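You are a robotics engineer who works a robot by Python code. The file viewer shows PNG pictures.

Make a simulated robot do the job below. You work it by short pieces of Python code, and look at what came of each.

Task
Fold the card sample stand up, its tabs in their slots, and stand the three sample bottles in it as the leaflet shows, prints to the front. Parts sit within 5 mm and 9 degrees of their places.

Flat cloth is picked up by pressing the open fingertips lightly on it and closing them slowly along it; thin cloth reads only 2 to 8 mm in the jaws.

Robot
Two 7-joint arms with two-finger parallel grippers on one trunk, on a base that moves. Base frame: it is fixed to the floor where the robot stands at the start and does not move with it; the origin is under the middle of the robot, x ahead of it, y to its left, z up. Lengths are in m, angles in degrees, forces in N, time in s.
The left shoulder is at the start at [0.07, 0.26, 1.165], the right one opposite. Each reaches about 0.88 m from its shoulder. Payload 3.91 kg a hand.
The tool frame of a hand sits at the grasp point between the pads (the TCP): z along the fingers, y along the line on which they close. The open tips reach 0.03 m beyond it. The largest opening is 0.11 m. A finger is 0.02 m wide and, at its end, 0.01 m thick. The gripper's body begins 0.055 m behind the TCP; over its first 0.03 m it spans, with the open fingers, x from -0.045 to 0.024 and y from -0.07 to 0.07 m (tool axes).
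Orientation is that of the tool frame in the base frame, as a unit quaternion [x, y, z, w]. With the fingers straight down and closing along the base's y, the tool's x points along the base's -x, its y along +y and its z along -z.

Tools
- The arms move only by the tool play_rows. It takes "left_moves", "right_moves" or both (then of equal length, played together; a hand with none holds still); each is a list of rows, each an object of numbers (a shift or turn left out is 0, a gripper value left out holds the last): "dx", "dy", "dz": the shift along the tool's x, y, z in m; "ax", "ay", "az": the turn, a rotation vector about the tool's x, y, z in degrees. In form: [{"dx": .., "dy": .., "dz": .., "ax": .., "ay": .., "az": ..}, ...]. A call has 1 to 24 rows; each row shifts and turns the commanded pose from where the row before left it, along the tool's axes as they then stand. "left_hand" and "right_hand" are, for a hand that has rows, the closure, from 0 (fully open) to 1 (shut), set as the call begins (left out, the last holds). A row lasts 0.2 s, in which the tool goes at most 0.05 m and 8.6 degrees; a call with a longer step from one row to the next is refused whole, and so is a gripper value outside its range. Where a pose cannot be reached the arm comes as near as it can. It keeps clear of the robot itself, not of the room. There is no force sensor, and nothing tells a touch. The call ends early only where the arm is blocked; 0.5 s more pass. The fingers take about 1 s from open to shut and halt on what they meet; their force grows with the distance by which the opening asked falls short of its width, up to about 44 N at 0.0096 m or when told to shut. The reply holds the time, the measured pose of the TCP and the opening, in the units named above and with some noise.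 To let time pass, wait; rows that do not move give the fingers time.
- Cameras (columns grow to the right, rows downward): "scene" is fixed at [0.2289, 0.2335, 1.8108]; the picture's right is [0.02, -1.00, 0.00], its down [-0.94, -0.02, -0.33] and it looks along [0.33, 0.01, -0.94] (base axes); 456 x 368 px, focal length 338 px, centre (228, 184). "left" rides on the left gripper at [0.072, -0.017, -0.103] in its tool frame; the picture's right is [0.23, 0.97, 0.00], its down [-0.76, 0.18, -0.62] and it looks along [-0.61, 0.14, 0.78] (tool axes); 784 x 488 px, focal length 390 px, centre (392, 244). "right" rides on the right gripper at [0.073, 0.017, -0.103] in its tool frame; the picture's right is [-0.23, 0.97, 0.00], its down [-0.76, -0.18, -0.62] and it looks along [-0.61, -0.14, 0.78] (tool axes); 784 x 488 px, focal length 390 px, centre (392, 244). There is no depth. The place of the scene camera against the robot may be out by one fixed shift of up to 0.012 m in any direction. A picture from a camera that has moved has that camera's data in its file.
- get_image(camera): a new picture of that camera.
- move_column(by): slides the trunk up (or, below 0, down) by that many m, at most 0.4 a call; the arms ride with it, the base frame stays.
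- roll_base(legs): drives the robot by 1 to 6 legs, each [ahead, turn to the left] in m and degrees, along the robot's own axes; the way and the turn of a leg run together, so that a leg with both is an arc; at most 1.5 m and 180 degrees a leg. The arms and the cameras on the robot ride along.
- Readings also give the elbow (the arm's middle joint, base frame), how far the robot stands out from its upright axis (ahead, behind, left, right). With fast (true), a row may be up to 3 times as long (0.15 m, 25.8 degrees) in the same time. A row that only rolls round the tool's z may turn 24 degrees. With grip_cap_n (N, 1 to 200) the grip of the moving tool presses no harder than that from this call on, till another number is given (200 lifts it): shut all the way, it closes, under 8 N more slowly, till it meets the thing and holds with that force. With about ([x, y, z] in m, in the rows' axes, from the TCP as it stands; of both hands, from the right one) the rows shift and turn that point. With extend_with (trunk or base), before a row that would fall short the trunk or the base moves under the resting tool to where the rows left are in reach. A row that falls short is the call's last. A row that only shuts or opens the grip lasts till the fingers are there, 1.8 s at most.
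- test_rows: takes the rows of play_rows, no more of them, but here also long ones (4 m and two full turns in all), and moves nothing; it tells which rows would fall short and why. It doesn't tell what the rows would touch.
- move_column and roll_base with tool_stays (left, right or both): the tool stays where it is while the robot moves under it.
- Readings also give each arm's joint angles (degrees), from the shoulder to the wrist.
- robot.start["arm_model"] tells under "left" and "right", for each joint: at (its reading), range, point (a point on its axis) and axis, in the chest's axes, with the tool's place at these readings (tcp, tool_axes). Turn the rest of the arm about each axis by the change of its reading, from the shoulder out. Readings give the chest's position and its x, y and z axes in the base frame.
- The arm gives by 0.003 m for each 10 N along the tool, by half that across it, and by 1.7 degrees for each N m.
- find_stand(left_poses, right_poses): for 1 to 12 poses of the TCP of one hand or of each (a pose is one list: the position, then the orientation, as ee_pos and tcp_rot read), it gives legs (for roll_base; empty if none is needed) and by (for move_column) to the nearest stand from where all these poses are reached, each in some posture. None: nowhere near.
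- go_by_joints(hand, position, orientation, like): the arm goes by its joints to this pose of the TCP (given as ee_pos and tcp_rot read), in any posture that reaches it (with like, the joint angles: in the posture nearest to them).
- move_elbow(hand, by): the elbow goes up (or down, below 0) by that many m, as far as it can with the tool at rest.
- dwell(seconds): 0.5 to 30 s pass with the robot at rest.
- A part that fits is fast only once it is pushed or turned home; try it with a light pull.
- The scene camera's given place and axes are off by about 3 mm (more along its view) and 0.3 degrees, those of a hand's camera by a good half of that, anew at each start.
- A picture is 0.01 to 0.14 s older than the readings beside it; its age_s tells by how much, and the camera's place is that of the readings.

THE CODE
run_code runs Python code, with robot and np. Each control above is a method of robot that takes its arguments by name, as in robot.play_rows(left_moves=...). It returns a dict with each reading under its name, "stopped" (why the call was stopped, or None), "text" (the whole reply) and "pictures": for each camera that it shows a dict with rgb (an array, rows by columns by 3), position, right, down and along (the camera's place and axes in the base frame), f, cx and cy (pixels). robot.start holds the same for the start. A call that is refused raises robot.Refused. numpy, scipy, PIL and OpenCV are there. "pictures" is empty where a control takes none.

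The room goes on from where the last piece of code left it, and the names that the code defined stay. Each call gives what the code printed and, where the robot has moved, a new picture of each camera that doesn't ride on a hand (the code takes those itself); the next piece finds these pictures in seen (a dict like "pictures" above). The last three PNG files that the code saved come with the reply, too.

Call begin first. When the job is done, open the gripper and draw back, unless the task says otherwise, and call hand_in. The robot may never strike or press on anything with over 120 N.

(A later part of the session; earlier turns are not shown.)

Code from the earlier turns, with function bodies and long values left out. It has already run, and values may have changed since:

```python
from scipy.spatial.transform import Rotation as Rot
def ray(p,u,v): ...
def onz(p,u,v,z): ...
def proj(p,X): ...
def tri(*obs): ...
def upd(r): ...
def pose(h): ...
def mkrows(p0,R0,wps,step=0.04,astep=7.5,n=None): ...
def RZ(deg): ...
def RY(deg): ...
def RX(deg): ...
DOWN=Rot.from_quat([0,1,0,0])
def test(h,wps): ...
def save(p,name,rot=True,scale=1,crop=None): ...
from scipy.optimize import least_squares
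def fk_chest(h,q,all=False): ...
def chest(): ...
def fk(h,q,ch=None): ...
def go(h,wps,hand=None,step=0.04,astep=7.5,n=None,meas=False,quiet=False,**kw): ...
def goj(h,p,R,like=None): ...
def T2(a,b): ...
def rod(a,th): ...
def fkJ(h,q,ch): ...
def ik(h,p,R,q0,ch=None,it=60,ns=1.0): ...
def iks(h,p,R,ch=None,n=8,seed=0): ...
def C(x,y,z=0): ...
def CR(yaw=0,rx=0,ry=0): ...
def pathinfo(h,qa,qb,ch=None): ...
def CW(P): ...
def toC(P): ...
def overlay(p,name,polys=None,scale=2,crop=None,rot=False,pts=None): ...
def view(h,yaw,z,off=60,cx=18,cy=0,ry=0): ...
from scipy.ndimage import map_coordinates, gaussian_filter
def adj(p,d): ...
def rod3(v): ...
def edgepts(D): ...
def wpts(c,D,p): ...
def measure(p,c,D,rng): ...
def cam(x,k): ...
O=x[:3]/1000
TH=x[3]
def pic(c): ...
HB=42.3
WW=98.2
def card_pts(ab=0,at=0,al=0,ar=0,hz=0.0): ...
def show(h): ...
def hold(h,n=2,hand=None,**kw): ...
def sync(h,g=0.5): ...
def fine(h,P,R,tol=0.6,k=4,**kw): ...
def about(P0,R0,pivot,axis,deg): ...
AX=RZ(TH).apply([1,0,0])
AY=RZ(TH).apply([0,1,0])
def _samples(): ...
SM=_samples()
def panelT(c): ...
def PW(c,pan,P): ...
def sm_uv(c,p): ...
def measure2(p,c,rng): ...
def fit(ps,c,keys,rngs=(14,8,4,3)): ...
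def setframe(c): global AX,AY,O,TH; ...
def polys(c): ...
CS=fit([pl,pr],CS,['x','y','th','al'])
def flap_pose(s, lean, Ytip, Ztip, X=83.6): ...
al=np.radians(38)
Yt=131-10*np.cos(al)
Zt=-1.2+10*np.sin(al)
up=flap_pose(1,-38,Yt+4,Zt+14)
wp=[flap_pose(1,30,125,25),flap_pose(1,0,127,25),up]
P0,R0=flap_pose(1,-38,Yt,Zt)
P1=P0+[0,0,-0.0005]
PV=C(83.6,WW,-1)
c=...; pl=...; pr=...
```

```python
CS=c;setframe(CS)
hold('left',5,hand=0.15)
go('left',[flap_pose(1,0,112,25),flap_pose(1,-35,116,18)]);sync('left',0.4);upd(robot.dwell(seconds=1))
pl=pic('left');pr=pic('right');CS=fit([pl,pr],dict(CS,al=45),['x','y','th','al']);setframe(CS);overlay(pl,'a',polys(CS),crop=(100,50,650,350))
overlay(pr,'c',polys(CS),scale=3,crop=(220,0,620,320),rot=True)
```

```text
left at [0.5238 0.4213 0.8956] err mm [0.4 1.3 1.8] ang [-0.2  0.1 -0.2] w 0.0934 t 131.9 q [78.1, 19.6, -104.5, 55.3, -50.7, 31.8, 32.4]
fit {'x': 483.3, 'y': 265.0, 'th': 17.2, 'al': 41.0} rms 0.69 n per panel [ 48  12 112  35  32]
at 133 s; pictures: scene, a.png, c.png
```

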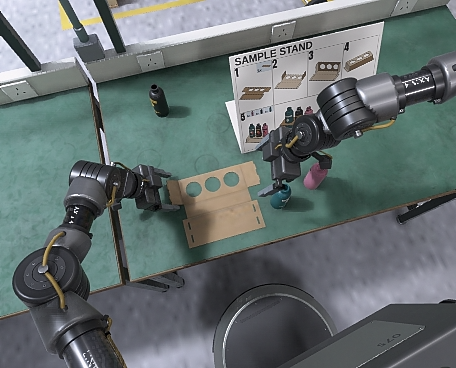

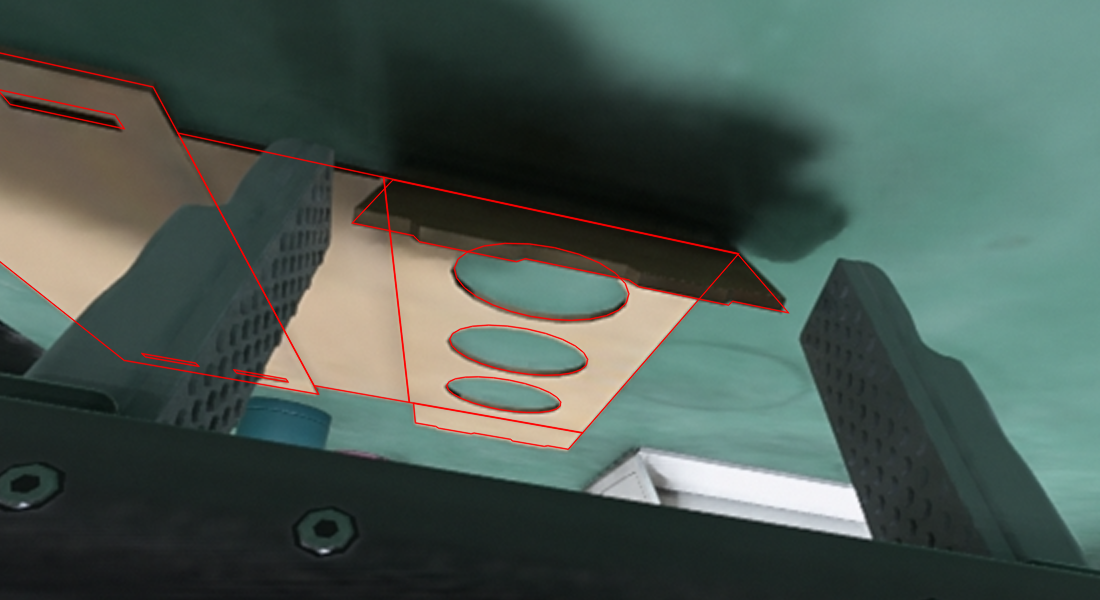

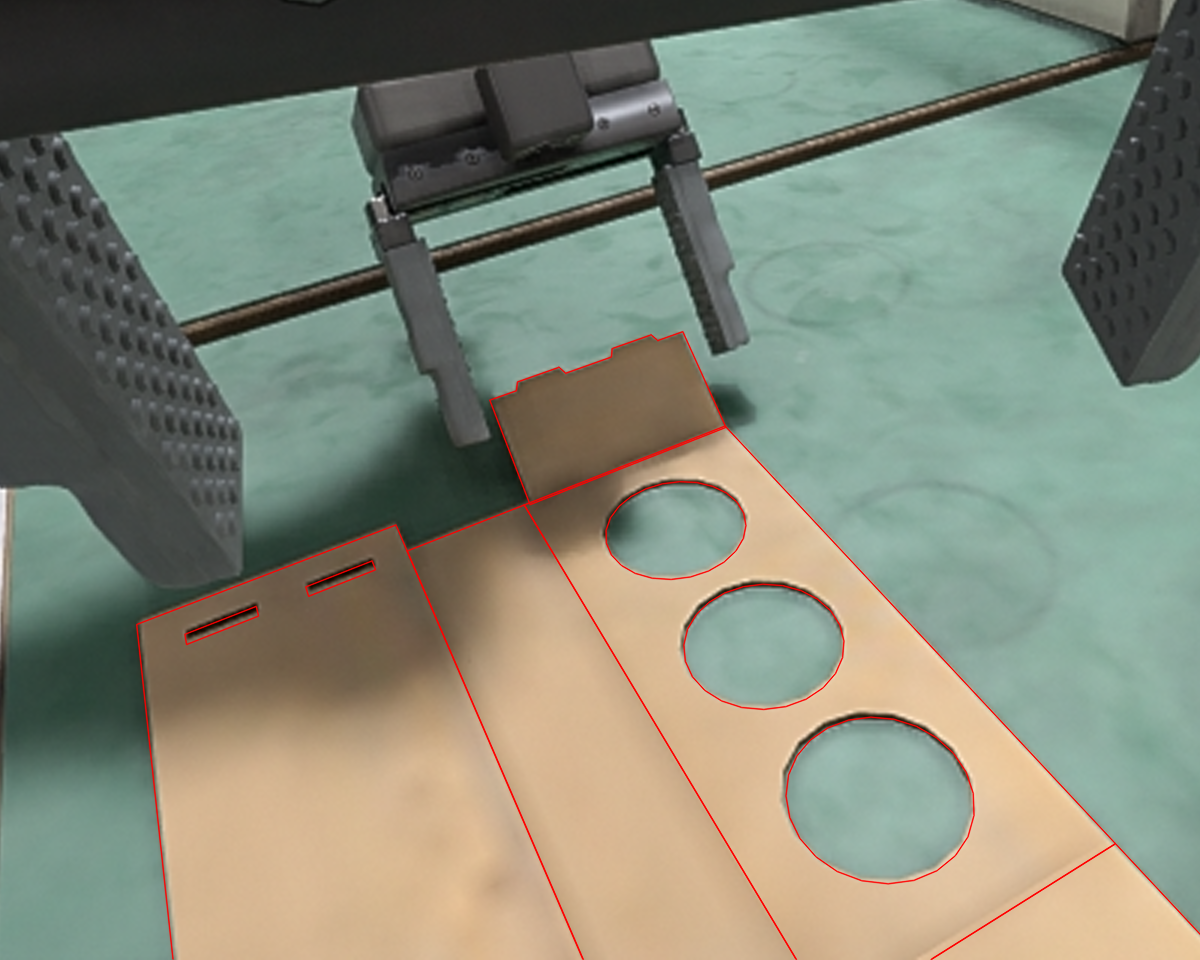

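```python
def flap_stage(h,s,lean,rtip,delta,cap=14,watch=True):
    key='al' if s>0 else 'ar';a=np.radians(CS[key])
    P0,R0=flap_pose(s,lean,WW+rtip*np.cos(a),-1+rtip*np.sin(a))
    PV=C(83.6,s*WW,-1)
    n=int(np.ceil(abs(delta)/3.5))
    arc=[about(P0,R0,PV,AX*s,t) for t in np.linspace(0,delta,n+1)[1:]]
    t=test(h,[(P0,R0)]+arc[1::2]+arc[-1:]);print(t)
    if 'every row' not in t: raise RuntimeError
    fine(h,P0,R0,tol=0.8)
    hold(h,6,hand=0.45,grip_cap_n=cap);show(h)
    go(h,arc);hold(h)
    return P0,R0,PV
P0,R0,PV=flap_stage('left',1,-46,17,70)
pl=pic('left');pr=pic('right');c=fit([pl,pr],dict(CS,al=110),['x','y','th','al']);overlay(pl,'a',polys(c),crop=(100,50,650,350))
overlay(pr,'c',polys(c),scale=3,crop=(220,0,620,320),rot=True)
```

```text
every row is in reach
left card mm [ 83.1 131.9  31. ] tip [ 83.  110.4  10.1] w 0.0934
left card mm [ 83.  131.9  29.6] tip [ 83.2 110.3   8.7] w 0.0765
left at [0.5406 0.365  0.895 ] err mm [ 1.  -1.   1.5] ang [-0.  -0.2  0.1] w 0.0765 t 143.7 q [81.5, -21.2, -132.6, 30.2, -79.4, 12.3, 45.3]
fit {'x': 485.1, 'y': 263.2, 'th': 17.3, 'al': 112.6} rms 0.6 n per panel [27 10 78 10  5]
at 145 s; pictures: scene, a.png, c.png
```

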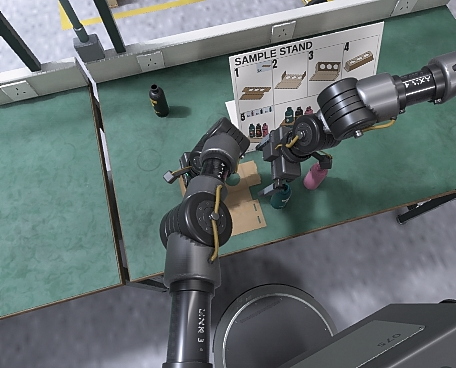

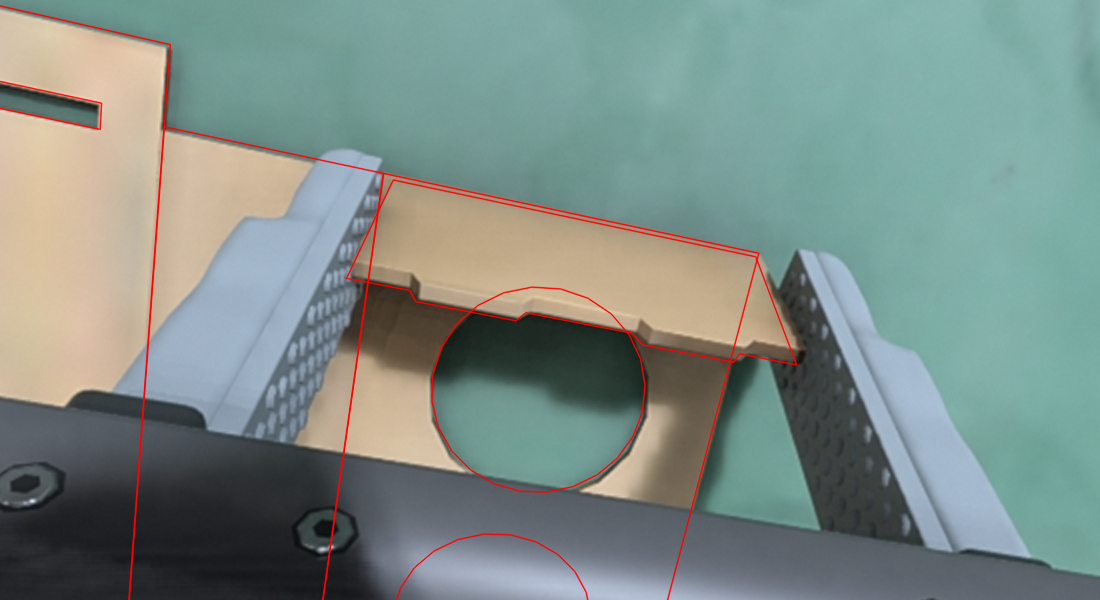

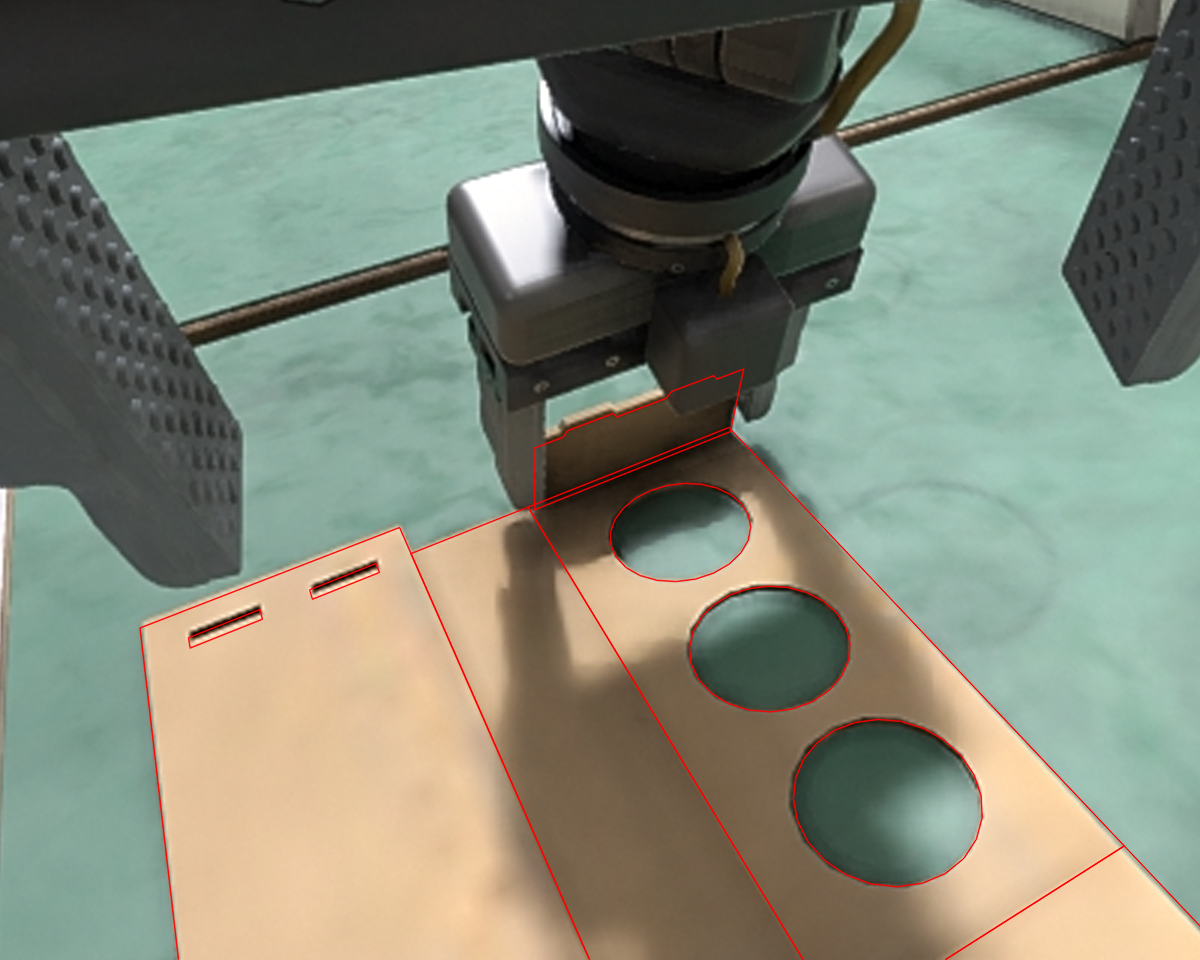

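```python
CS=c
go('left',[about(P0,R0,PV,AX,t) for t in np.linspace(70,48,7)[1:]])
hold('left',5,hand=0.15);setframe(CS)
pl0=pic('left')
go('left',[flap_pose(1,0,100,60),(C(83,125,110),RZ(TH+200)*RY(10)*DOWN)]);sync('left',0.4);upd(robot.dwell(seconds=1))
pl=pic('left');pr=pic('right');CS=fit([pl0,pl,pr],dict(CS,al=86),['x','y','th','al','hz']);setframe(CS);overlay(pl,'a',polys(CS),crop=(100,0,700,350))
overlay(pl0,'b',polys(CS),crop=(100,0,700,350))
overlay(pr,'c',polys(CS),scale=3,crop=(220,0,620,320),rot=True)
```

```text
left at [0.5335 0.383  0.8974] err mm [-0.9  0.2  0.2] ang [-0.  -0.1  0.2] w 0.0765 t 146.3 q [85.4, 1.0, -113.9, 56.2, -68.7, 7.8, 47.8]
left at [0.5258 0.4079 0.9605] err mm [-1.3  0.6 -0.7] ang [-0.3 -0.1  0.1] w 0.0937 t 150.5 q [100.1, 7.6, -124.5, 79.7, -57.5, 5.7, -6.2]
fit {'x': 482.8, 'y': 264.2, 'th': 17.0, 'al': 85.1, 'hz': 1.2} rms 0.74 n per panel [ 41  13 124  37  20]
at 151 s; pictures: scene, a.png, b.png, c.png
```

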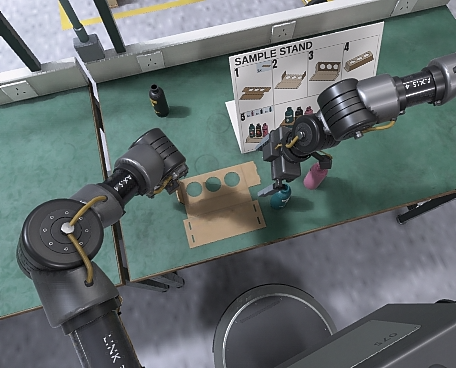

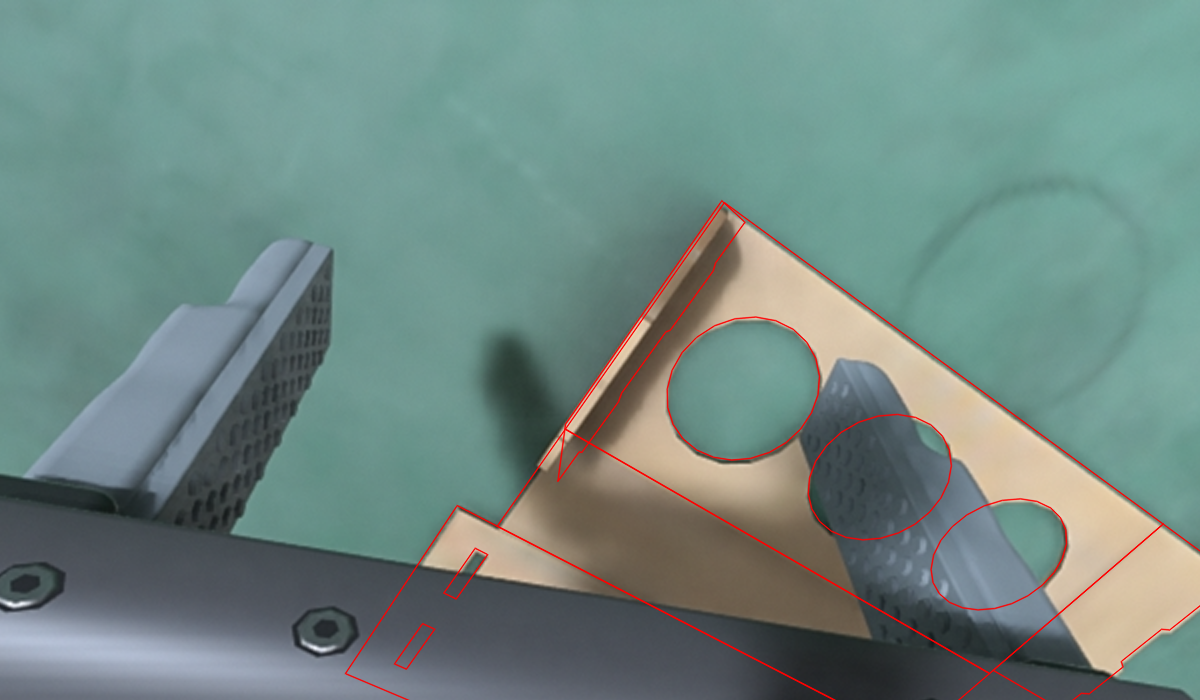

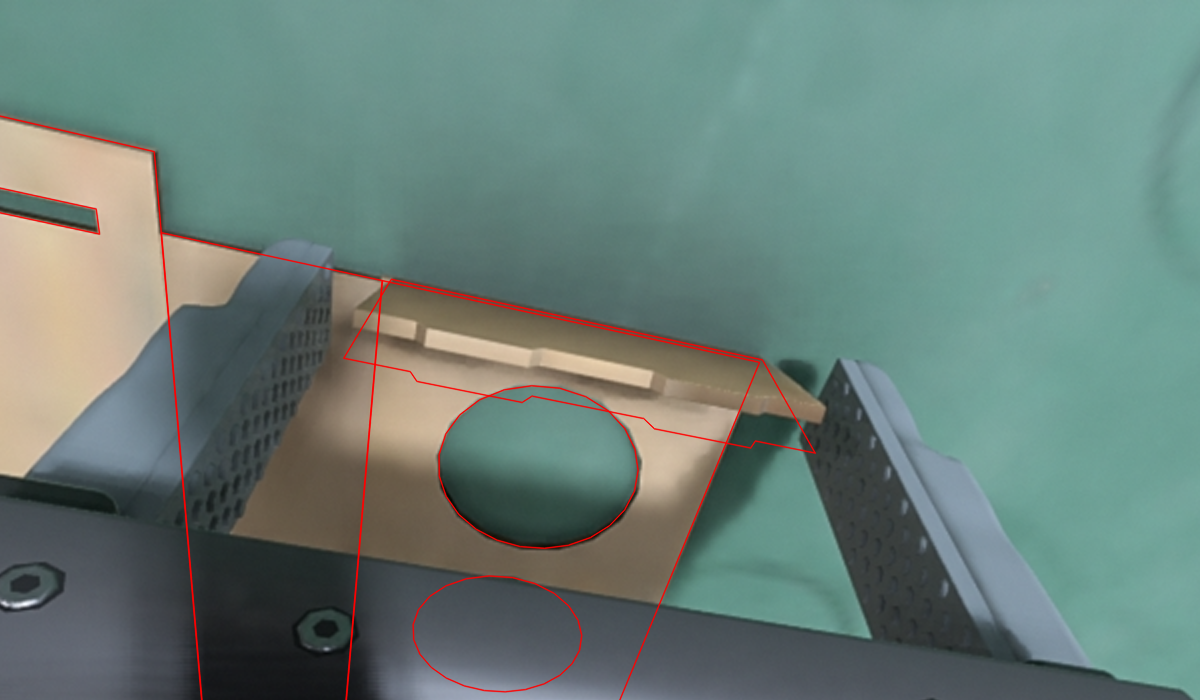

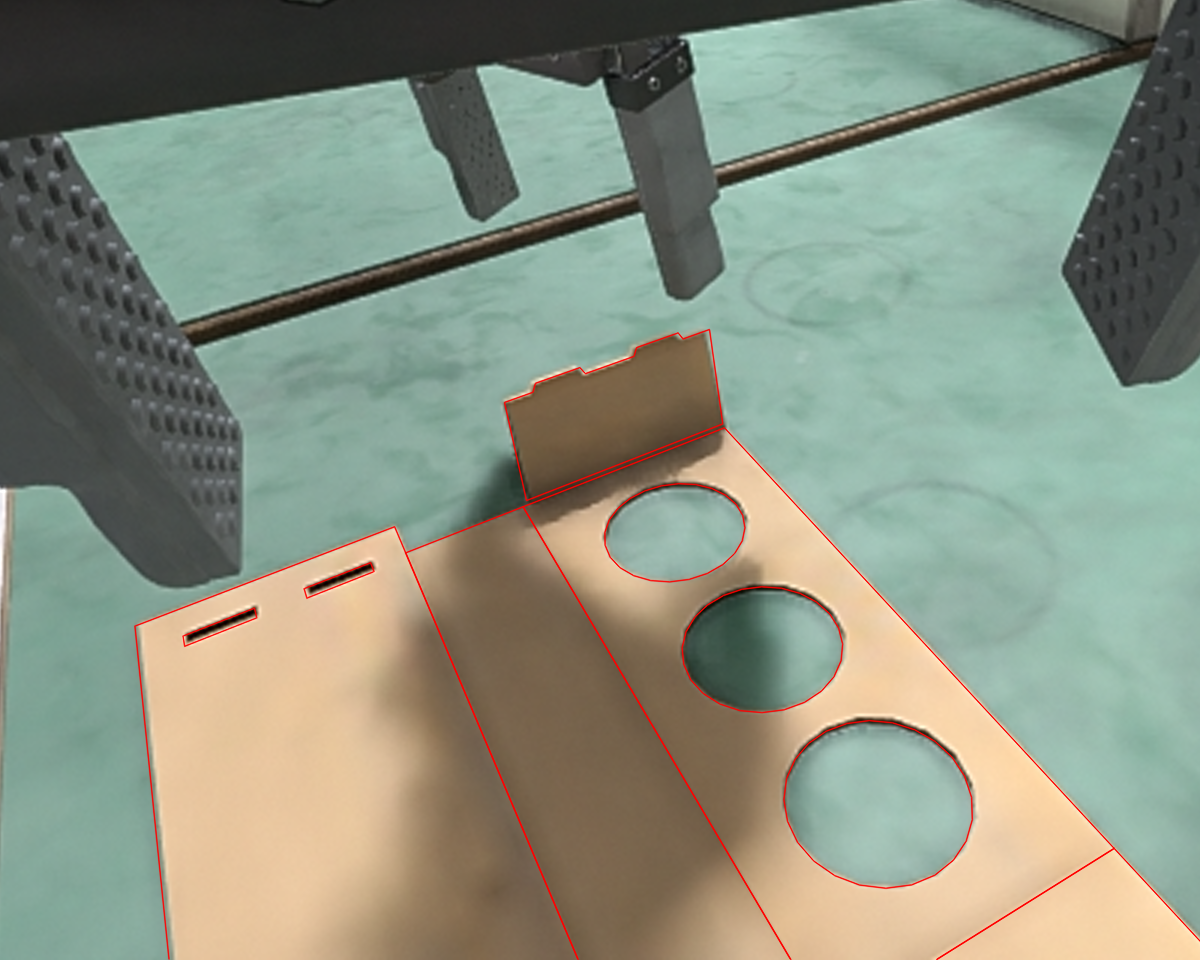

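```python
TK=0.0025
def sm_uv(c,p):
    T=panelT(c)[SM[:,0].astype(int)];R=T[:,:3,:3]
    P=np.c_[SM[:,1:3],0*SM[:,0]];N=np.c_[SM[:,3:5],0*SM[:,0]]
    W=(np.einsum('nij,nj->ni',R,P)+T[:,:3,3])/1000;Nw=np.einsum('nij,nj->ni',R,N);Z=R[:,:,2]
    uv=proj(p,W);tv=proj(p,W+np.cross(Z,Nw)*0.001)-uv;n=np.c_[tv[:,1],-tv[:,0]];n/=np.linalg.norm(n,axis=1)[:,None]+1e-9
    n*=np.sign(((proj(p,W+Nw*0.001)-uv)*n).sum(1))[:,None]
    uv2=proj(p,W-Z*c.get('tk',2.5)/1000);use=((uv2-uv)*n).sum(1)>0;uv[use]=uv2[use]
    return uv,n
def polys(c,both=False):
    f=card_pts();out={}
    for k,P in f.items():
        pan={'ba':0,'sl':0,'to':2,'ho':2}.get(k[:2],0)
        if k=='back':pan=1
        if k=='flap1':pan=3
        if k=='flap-1':pan=4
        out[k]=toC(PW(c,pan,P))
        if both and pan>=3: out[k+'b']=toC(PW(c,pan,P-[0,0,c.get('tk',2.5)]))
    return out
c=fit([pl0,pl,pr],dict(CS,al=77,hz=-1.25,tk=2.5),['x','y','th','al'],rngs=(6,4,3))
c2=fit([pl0,pl,pr],c,['x','y','z','th','al','hz','tk'],rngs=(4,3))
overlay(pl,'a',polys(c,True),scale=4,crop=(300,50,560,300))
overlay(pl0,'b',polys(c,True),scale=4,crop=(230,100,560,290))
save(pl0,'c',rot=False,scale=4,crop=(230,100,560,290))
```

```text
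fit {'x': 482.9, 'y': 264.2, 'th': 17.0, 'al': 75.3} rms 0.76 n per panel [ 38  13 120  40  17]
fit {'x': 482.7, 'y': 264.3, 'z': 852.3, 'th': 17.0, 'al': 74.5, 'hz': -1.9, 'tk': 2.7} rms 0.63 n per panel [ 37  13 125  40  21]
at 151 s; pictures: a.png, b.png, c.png
```

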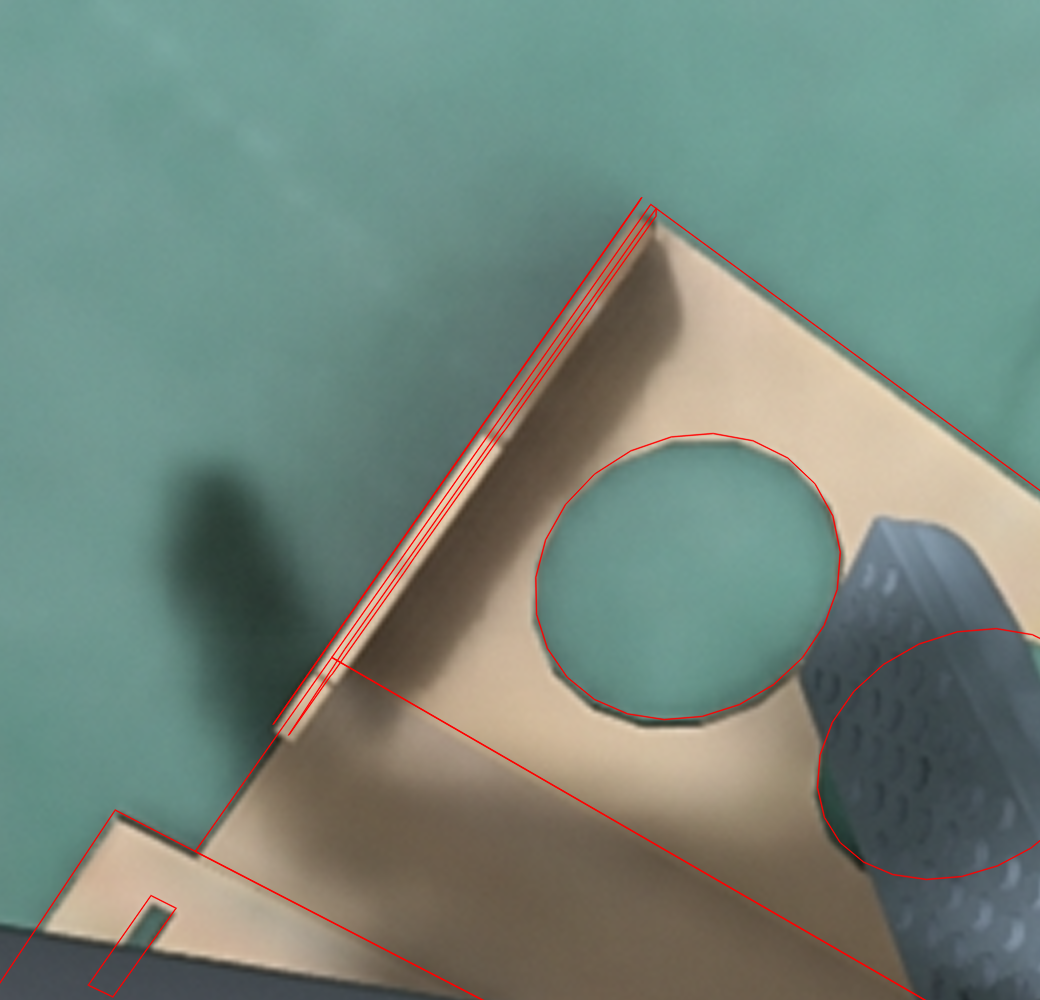

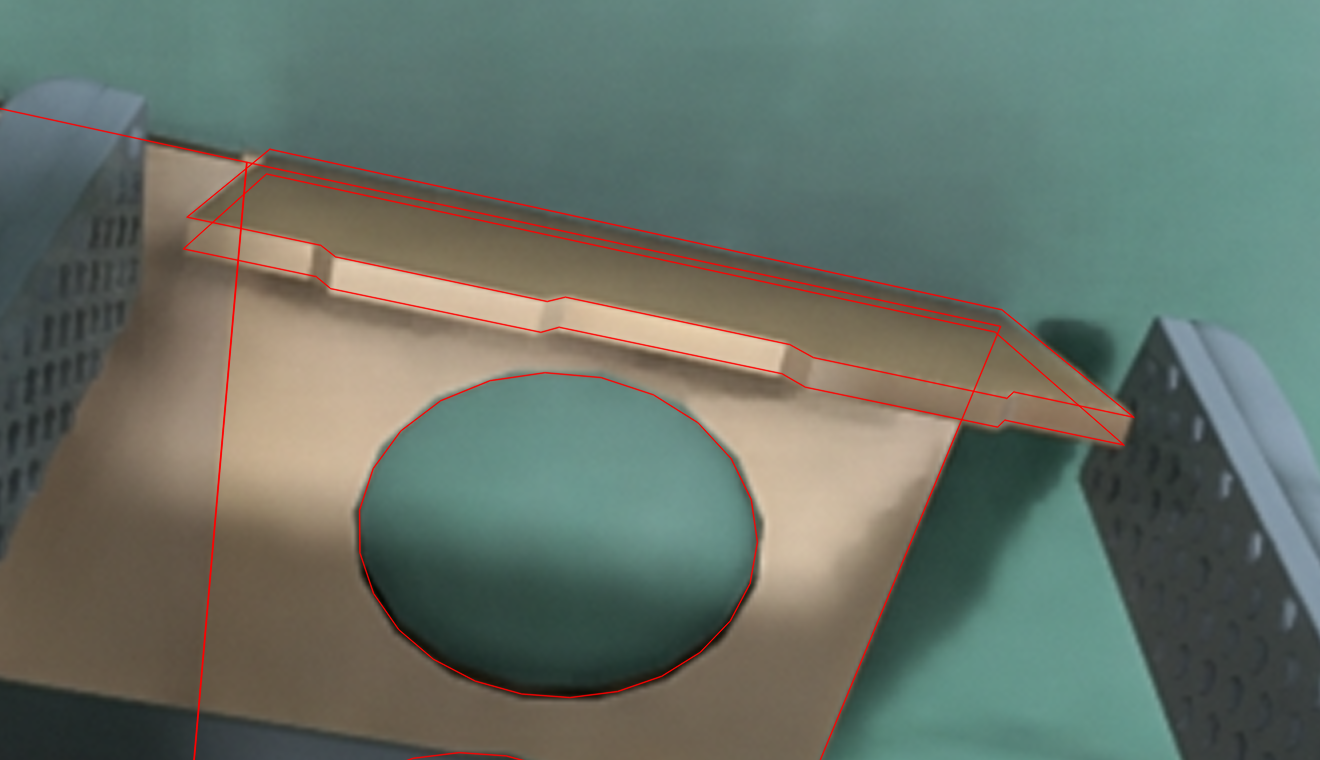

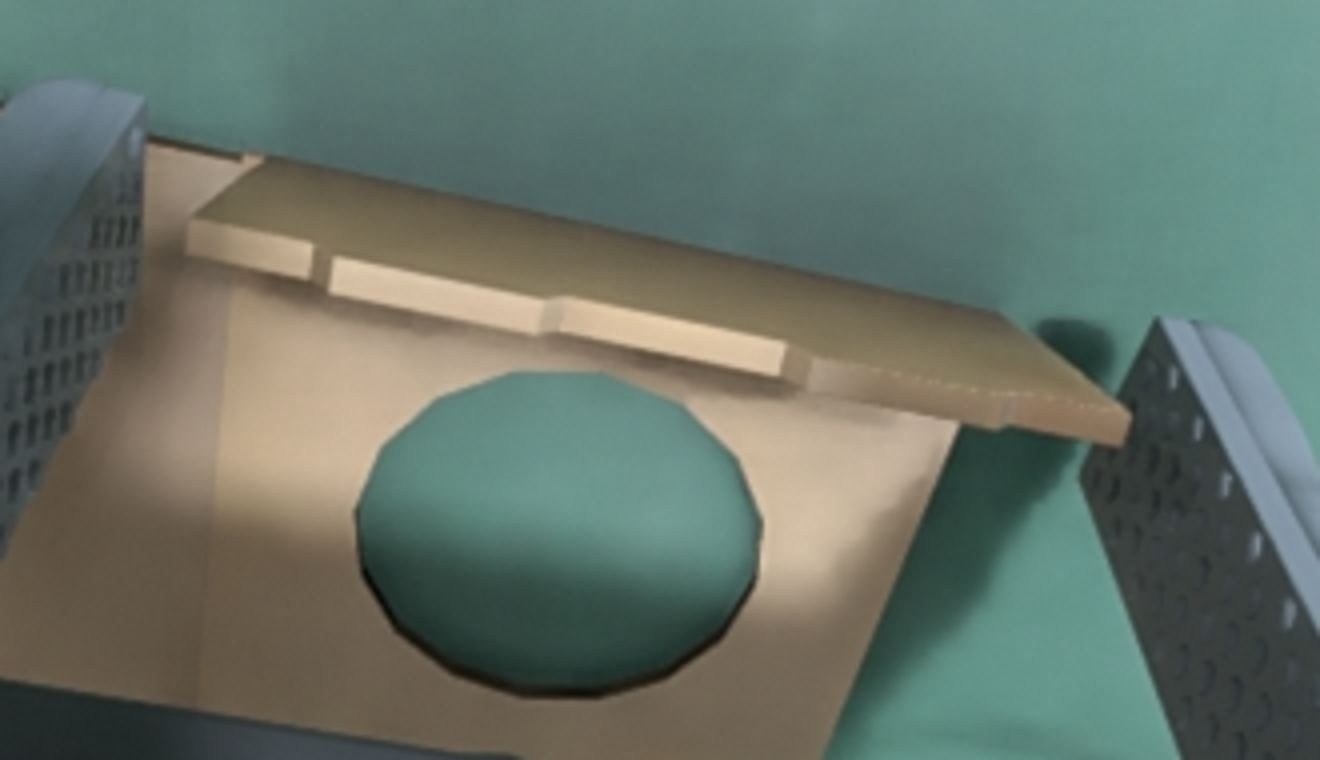

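```python
CS=dict(c,z=851.7);setframe(dict(CS,z=851.2))
def setframe(c):
    global O,TH,AX,AY
    O=np.array([c['x'],c['y'],851.2])/1000;TH=c['th'];AX=RZ(TH).apply([1,0,0]);AY=RZ(TH).apply([0,1,0])
go('left',[flap_pose(1,0,104,70),flap_pose(1,-32,112,36)])
P0,R0,PV=flap_stage('left',1,-32,20,51)
pl=pic('left');pr=pic('right');c=fit([pl,pr],dict(CS,al=126),['x','y','th','al']);overlay(pl,'a',polys(c,True),crop=(100,50,650,350))
go('left',[about(P0,R0,PV,AX,t) for t in np.linspace(51,18,9)[1:]])
hold('left',5,hand=0.15);upd(robot.dwell(seconds=1))
pl0=pic('left');pr=pic('right')
CS=fit([pl0,pr],dict(c,al=88),['x','y','th','al'],rngs=(8,6,4,3));setframe(CS)
overlay(pl0,'b',polys(CS,True),scale=4,crop=(230,100,560,290))
```

```text
left at [0.5248 0.4107 0.9148] err mm [-0.7 -0.3  2.2] ang [ 0.3 -0.1  0.1] w 0.0937 t 154.9 q [81.4, 20.8, -102.0, 62.5, -54.6, 26.1, 36.5]
every row is in reach
left card mm [ 84.1 119.4  45. ] tip [ 84.  103.5  19.5] w 0.0937
left card mm [ 84.8 118.5  42.4] tip [ 84.6 102.6  17. ] w 0.0765
left at [0.5409 0.3613 0.8943] err mm [ 0.4 -0.6 -0.4] ang [-0.   0.1 -0.1] w 0.0765 t 165.1 q [84.7, -15.2, -123.5, 39.9, -79.1, 8.0, 47.2]
fit {'x': 483.7, 'y': 262.9, 'th': 16.8, 'al': 127.5} rms 0.45 n per panel [31 12 72 22  4]
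left at [0.5317 0.3886 0.8979] err mm [-0.7  0.2 -1.4] ang [-0.2  0.2 -0.4] w 0.0765 t 167.7 q [85.0, 11.3, -107.9, 62.0, -61.5, 14.9, 43.2]
fit {'x': 483.1, 'y': 264.6, 'th': 16.6, 'al': 89.3} rms 0.47 n per panel [39 12 95 34  4]
at 170 s; pictures: scene, a.png, b.png
```

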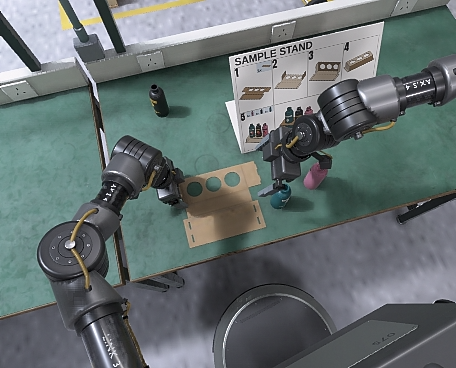

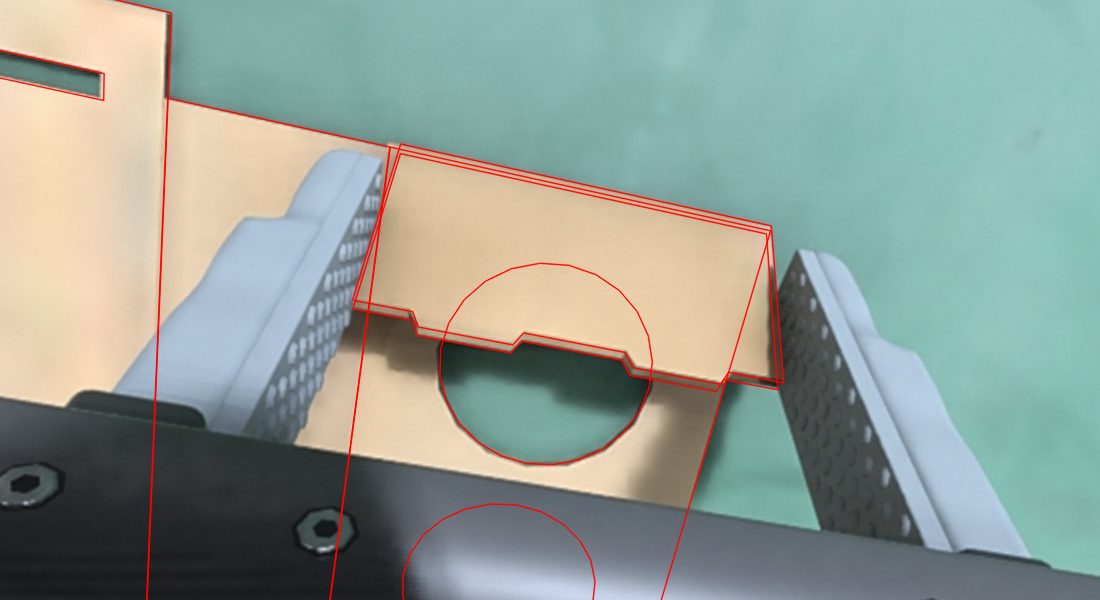

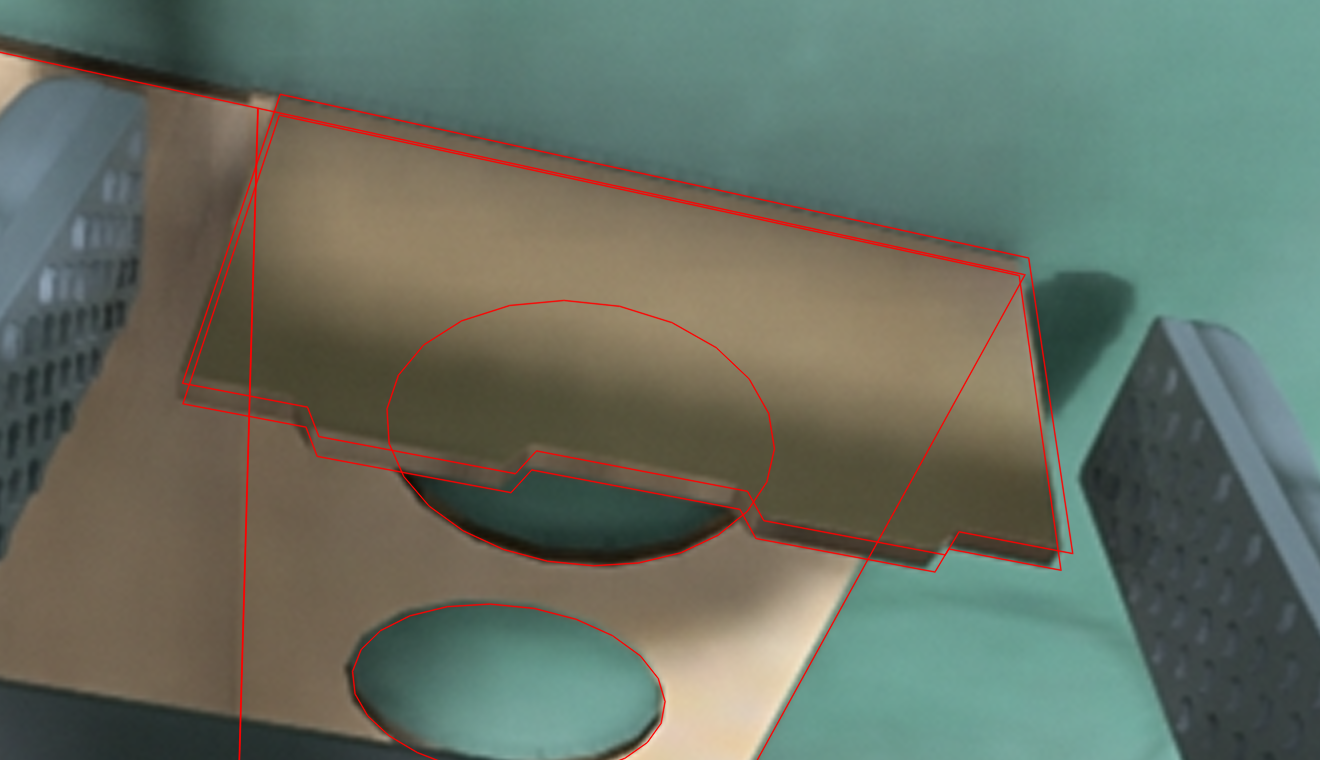

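```python
go('left',[flap_pose(1,0,100,70),(C(110,81,110),RZ(TH+180)*RY(10)*DOWN)]);sync('left',0.4);upd(robot.dwell(seconds=1))
pl=pic('left');print(toC(pl['position']))
CS=fit([pl,pic('right')],CS,['x','y','th','al'],rngs=(5,4,3));setframe(CS)
overlay(pl,'a',polys(CS,True),scale=4,crop=(250,0,560,290))
go('left',[(C(60,150,200),CR(180)),(C(0,230,230),CR(180))])
go('right',[(C(20,-200,240),CR(130)),(C(60,-230,230),CR(180))]);sync('right',0.5);upd(robot.dwell(seconds=.5))
B1=pic('right');save(B1,'b',rot=False,scale=2)
go('right',[(C(-10,-290,230),CR(100))]);sync('right',0.4);upd(robot.dwell(seconds=.5))
B2=pic('right');save(B2,'c',rot=False,scale=2)
```

```text
left at [0.5671 0.3748 0.9608] err mm [ 1.8  1.1 -0.4] ang [-0.2  0.1 -0.4] w 0.0934 t 173.8 q [98.4, 1.3, -126.1, 70.3, -53.3, 10.9, -27.9]
[164.7683  96.8229 223.4641]
fit {'x': 483.2, 'y': 264.0, 'th': 16.5, 'al': 88.8} rms 0.43 n per panel [ 25   8 126  42  31]
left at [0.4172 0.4844 1.0808] err mm [-0.5 -0.1 -0.4] ang [-0.   0.1  0. ] w 0.0934 t 176.8 q [116.3, 25.9, -125.2, 97.7, -64.2, 20.3, -31.5]
right at [0.6055 0.0587 1.0785] err mm [-0.7 -1.9 -2.7] ang [-0.5  0.2  0.1] w 0.1102 t 180.3 q [117.9, 25.3, -126.3, 104.6, -61.6, 18.8, -3.4]
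right at [ 0.556  -0.0178  1.0809] err mm [-0.2 -0.9 -0.3] ang [ 0.1 -0.3 -0.1] w 0.1102 t 183.3 q [119.1, 38.4, -120.7, 124.3, -67.9, 11.9, 83.1]
at 184 s; pictures: scene, a.png, b.png, c.png
```

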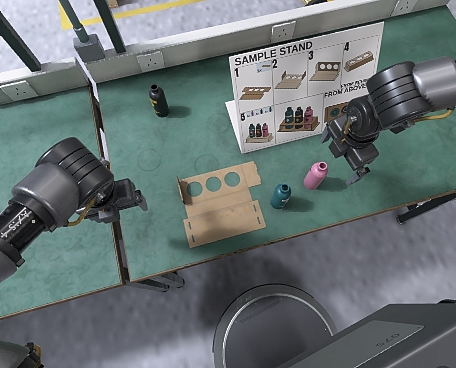

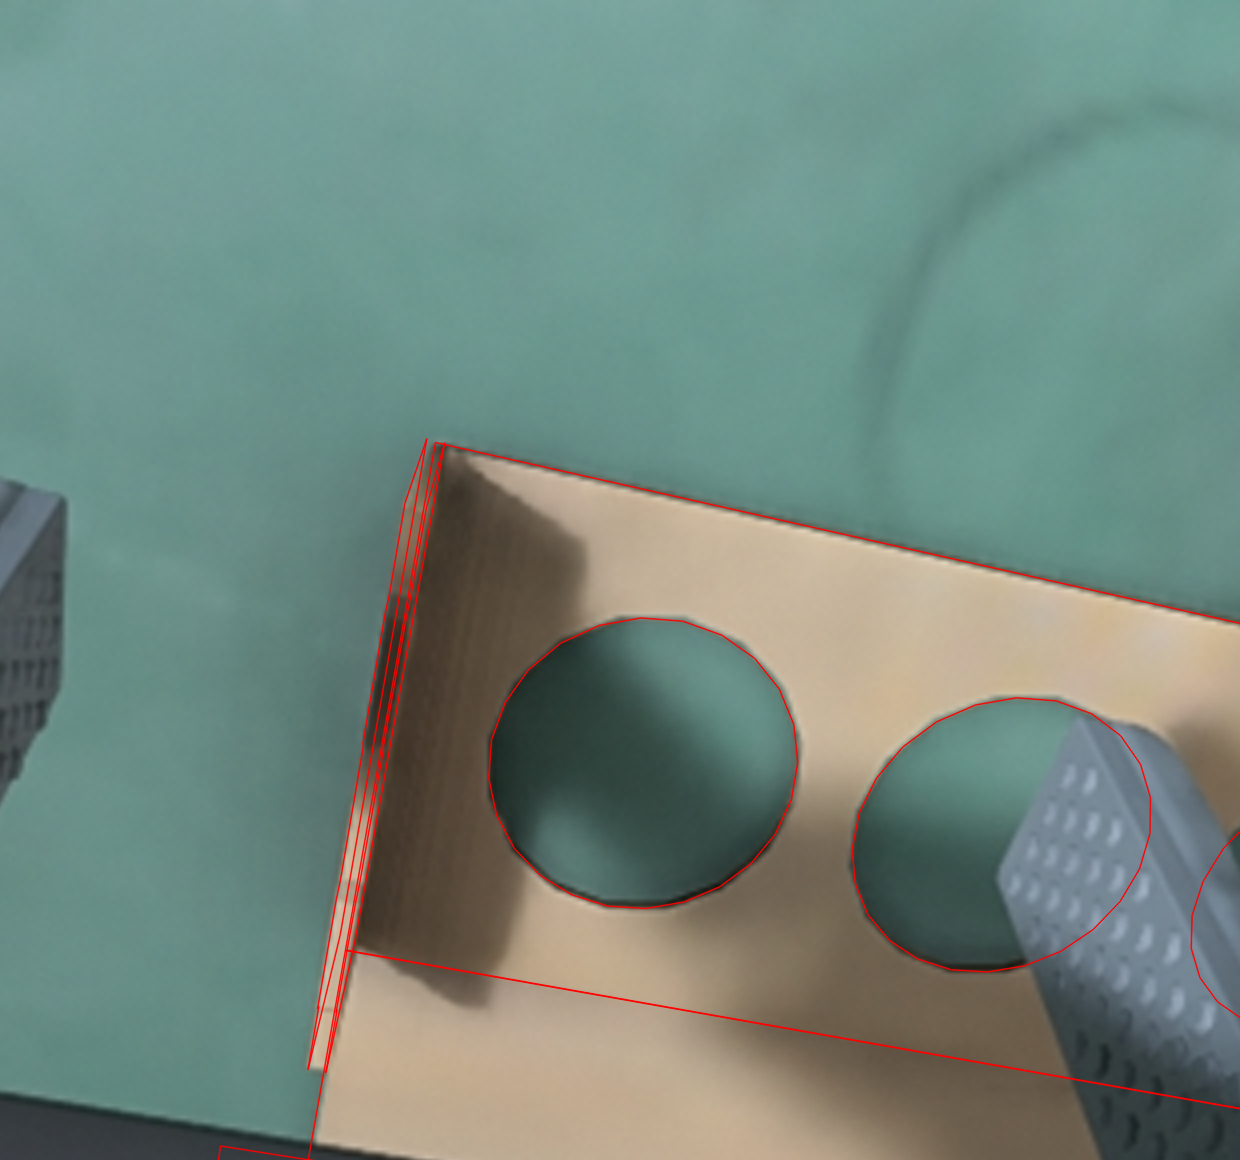

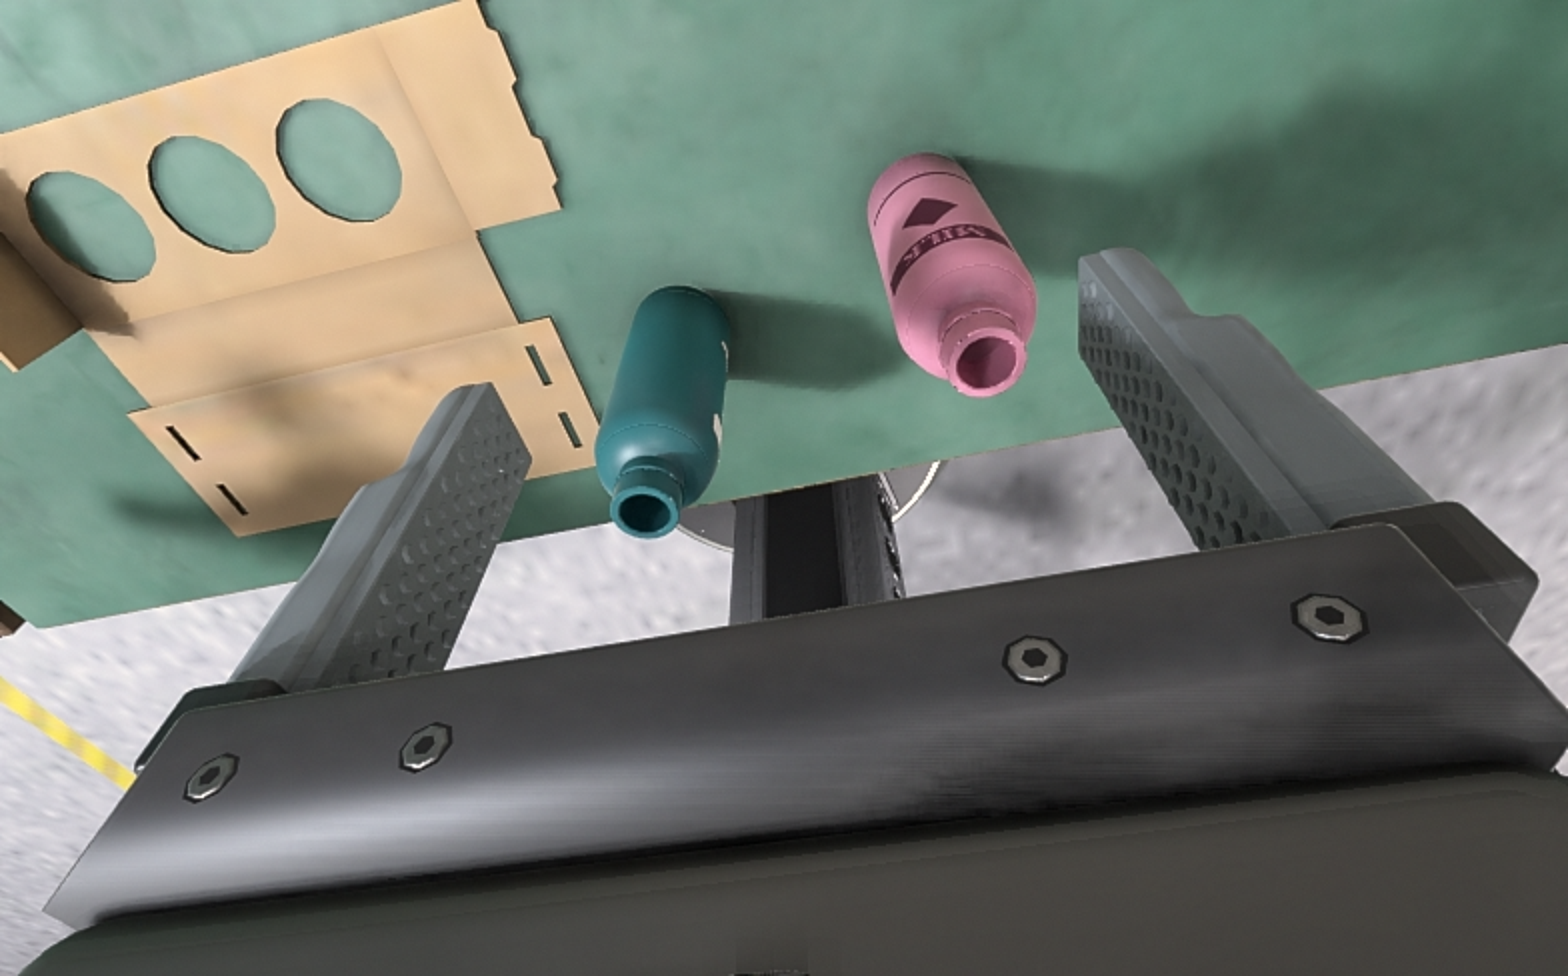

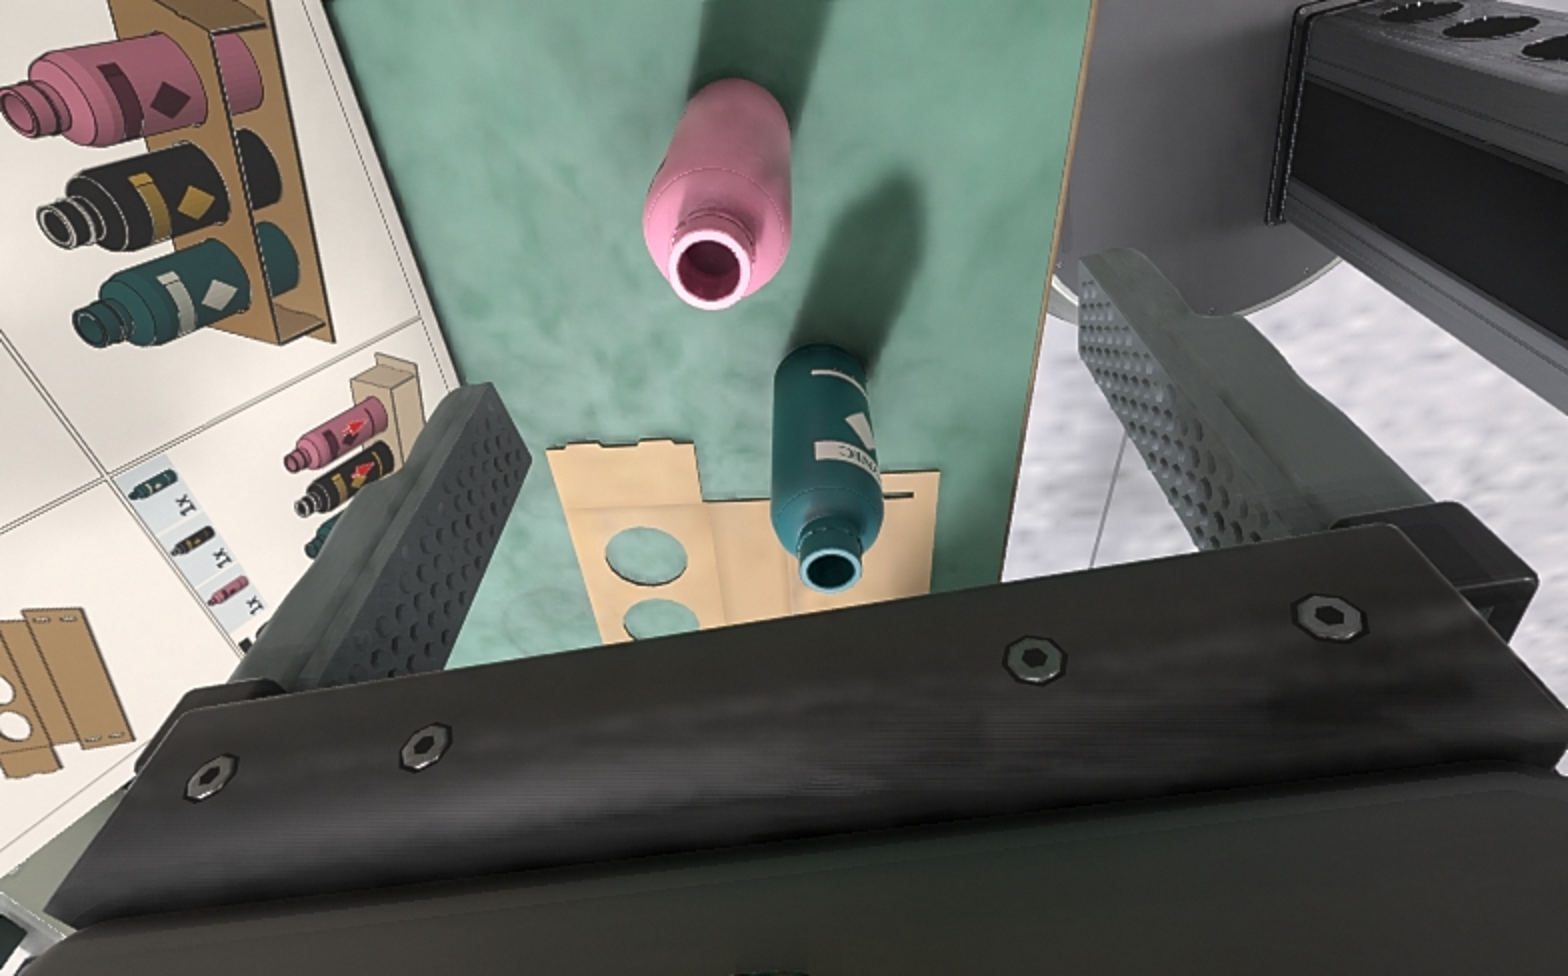

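```python
for n,a,b in [('teal',(644,511),(831,569)),('pink',(988,362),(709,268))]:
    X,e=tri((B1,a[0]/2,a[1]/2),(B2,b[0]/2,b[1]/2));print(n,X,toC(X),e);globals()[n]=X
print('mouth dia',np.linalg.norm(onz(B2,669/2,266/2,pink[2])-onz(B2,750/2,270/2,pink[2])))
def sil(p,u,v,c):
    o,d=ray(p,u,v);n=np.cross(d,[0,0,1]);n/=np.linalg.norm(n);return (c-o)@n
print('body r',sil(B2,790/2,130/2,pink),sil(B2,665/2,150/2,pink),sil(B1,618/2,370/2,teal),sil(B1,728/2,370/2,teal))
def oncyl(p,u,v,c,r=0.0215):
    o,d=ray(p,u,v);a=d[:2]@d[:2];b=2*(o-c)[:2]@d[:2];cc=(o-c)[:2]@(o-c)[:2]-r*r
    t=(-b-np.sqrt(max(b*b-4*a*cc,0)))/(2*a);X=o+t*d;return np.degrees(np.arctan2(*(X-c)[[1,0]]))-TH,(X[2]-O[2])*1000
print('pink diamond',oncyl(B1,923/2,198/2,pink),oncyl(B1,933/2,224/2,pink),oncyl(B1,904/2,227/2,pink),oncyl(B1,955/2,205/2,pink))
print('teal diamond tip',oncyl(B2,847/2,417/2,teal),'band end',oncyl(B2,815/2,450/2,teal))
print('table edge',toC(onz(B1,1300/2,395/2,0.849)),toC(onz(B1,700/2,505/2,0.849)),'leaflet',toC(onz(B2,460/2,380/2,0.849)),toC(onz(B2,327/2,0,0.849)))
```

```text
teal [0.5096 0.0983 0.9778] [ -21.9032 -166.3716  126.5664] [0.0007, 0.0007]
pink [ 0.5733 -0.0054  0.9795] [   9.6815 -283.8754  128.253 ] [0.0006, 0.0006]
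mouth dia 0.02206174195956216
body r 0.022425374819817014 -0.023336916991280404 -0.022029311016446597 0.023753625144651017
pink diamond (np.float64(11.509384106242436), np.float64(44.205055727338014)) (np.float64(12.94097561160515), np.float64(69.88970117954219)) (np.float64(38.428022083821155), np.float64(56.270843760596875)) (np.float64(-12.896340883233208), np.float64(57.60400466517635))
teal diamond tip (np.float64(-117.94254477595427), np.float64(53.580701834988645)) band end (np.float64(-78.64703421507207), np.float64(79.65082731064965))
table edge [-126.7937 -457.387    -2.2   ] [-124.8445 -144.716    -2.2   ] leaflet [ 155.0728 -180.4192   -2.2   ] [ 154.3991 -340.2762   -2.2   ]
at 184 s; pictures: none, as the robot has not moved
```

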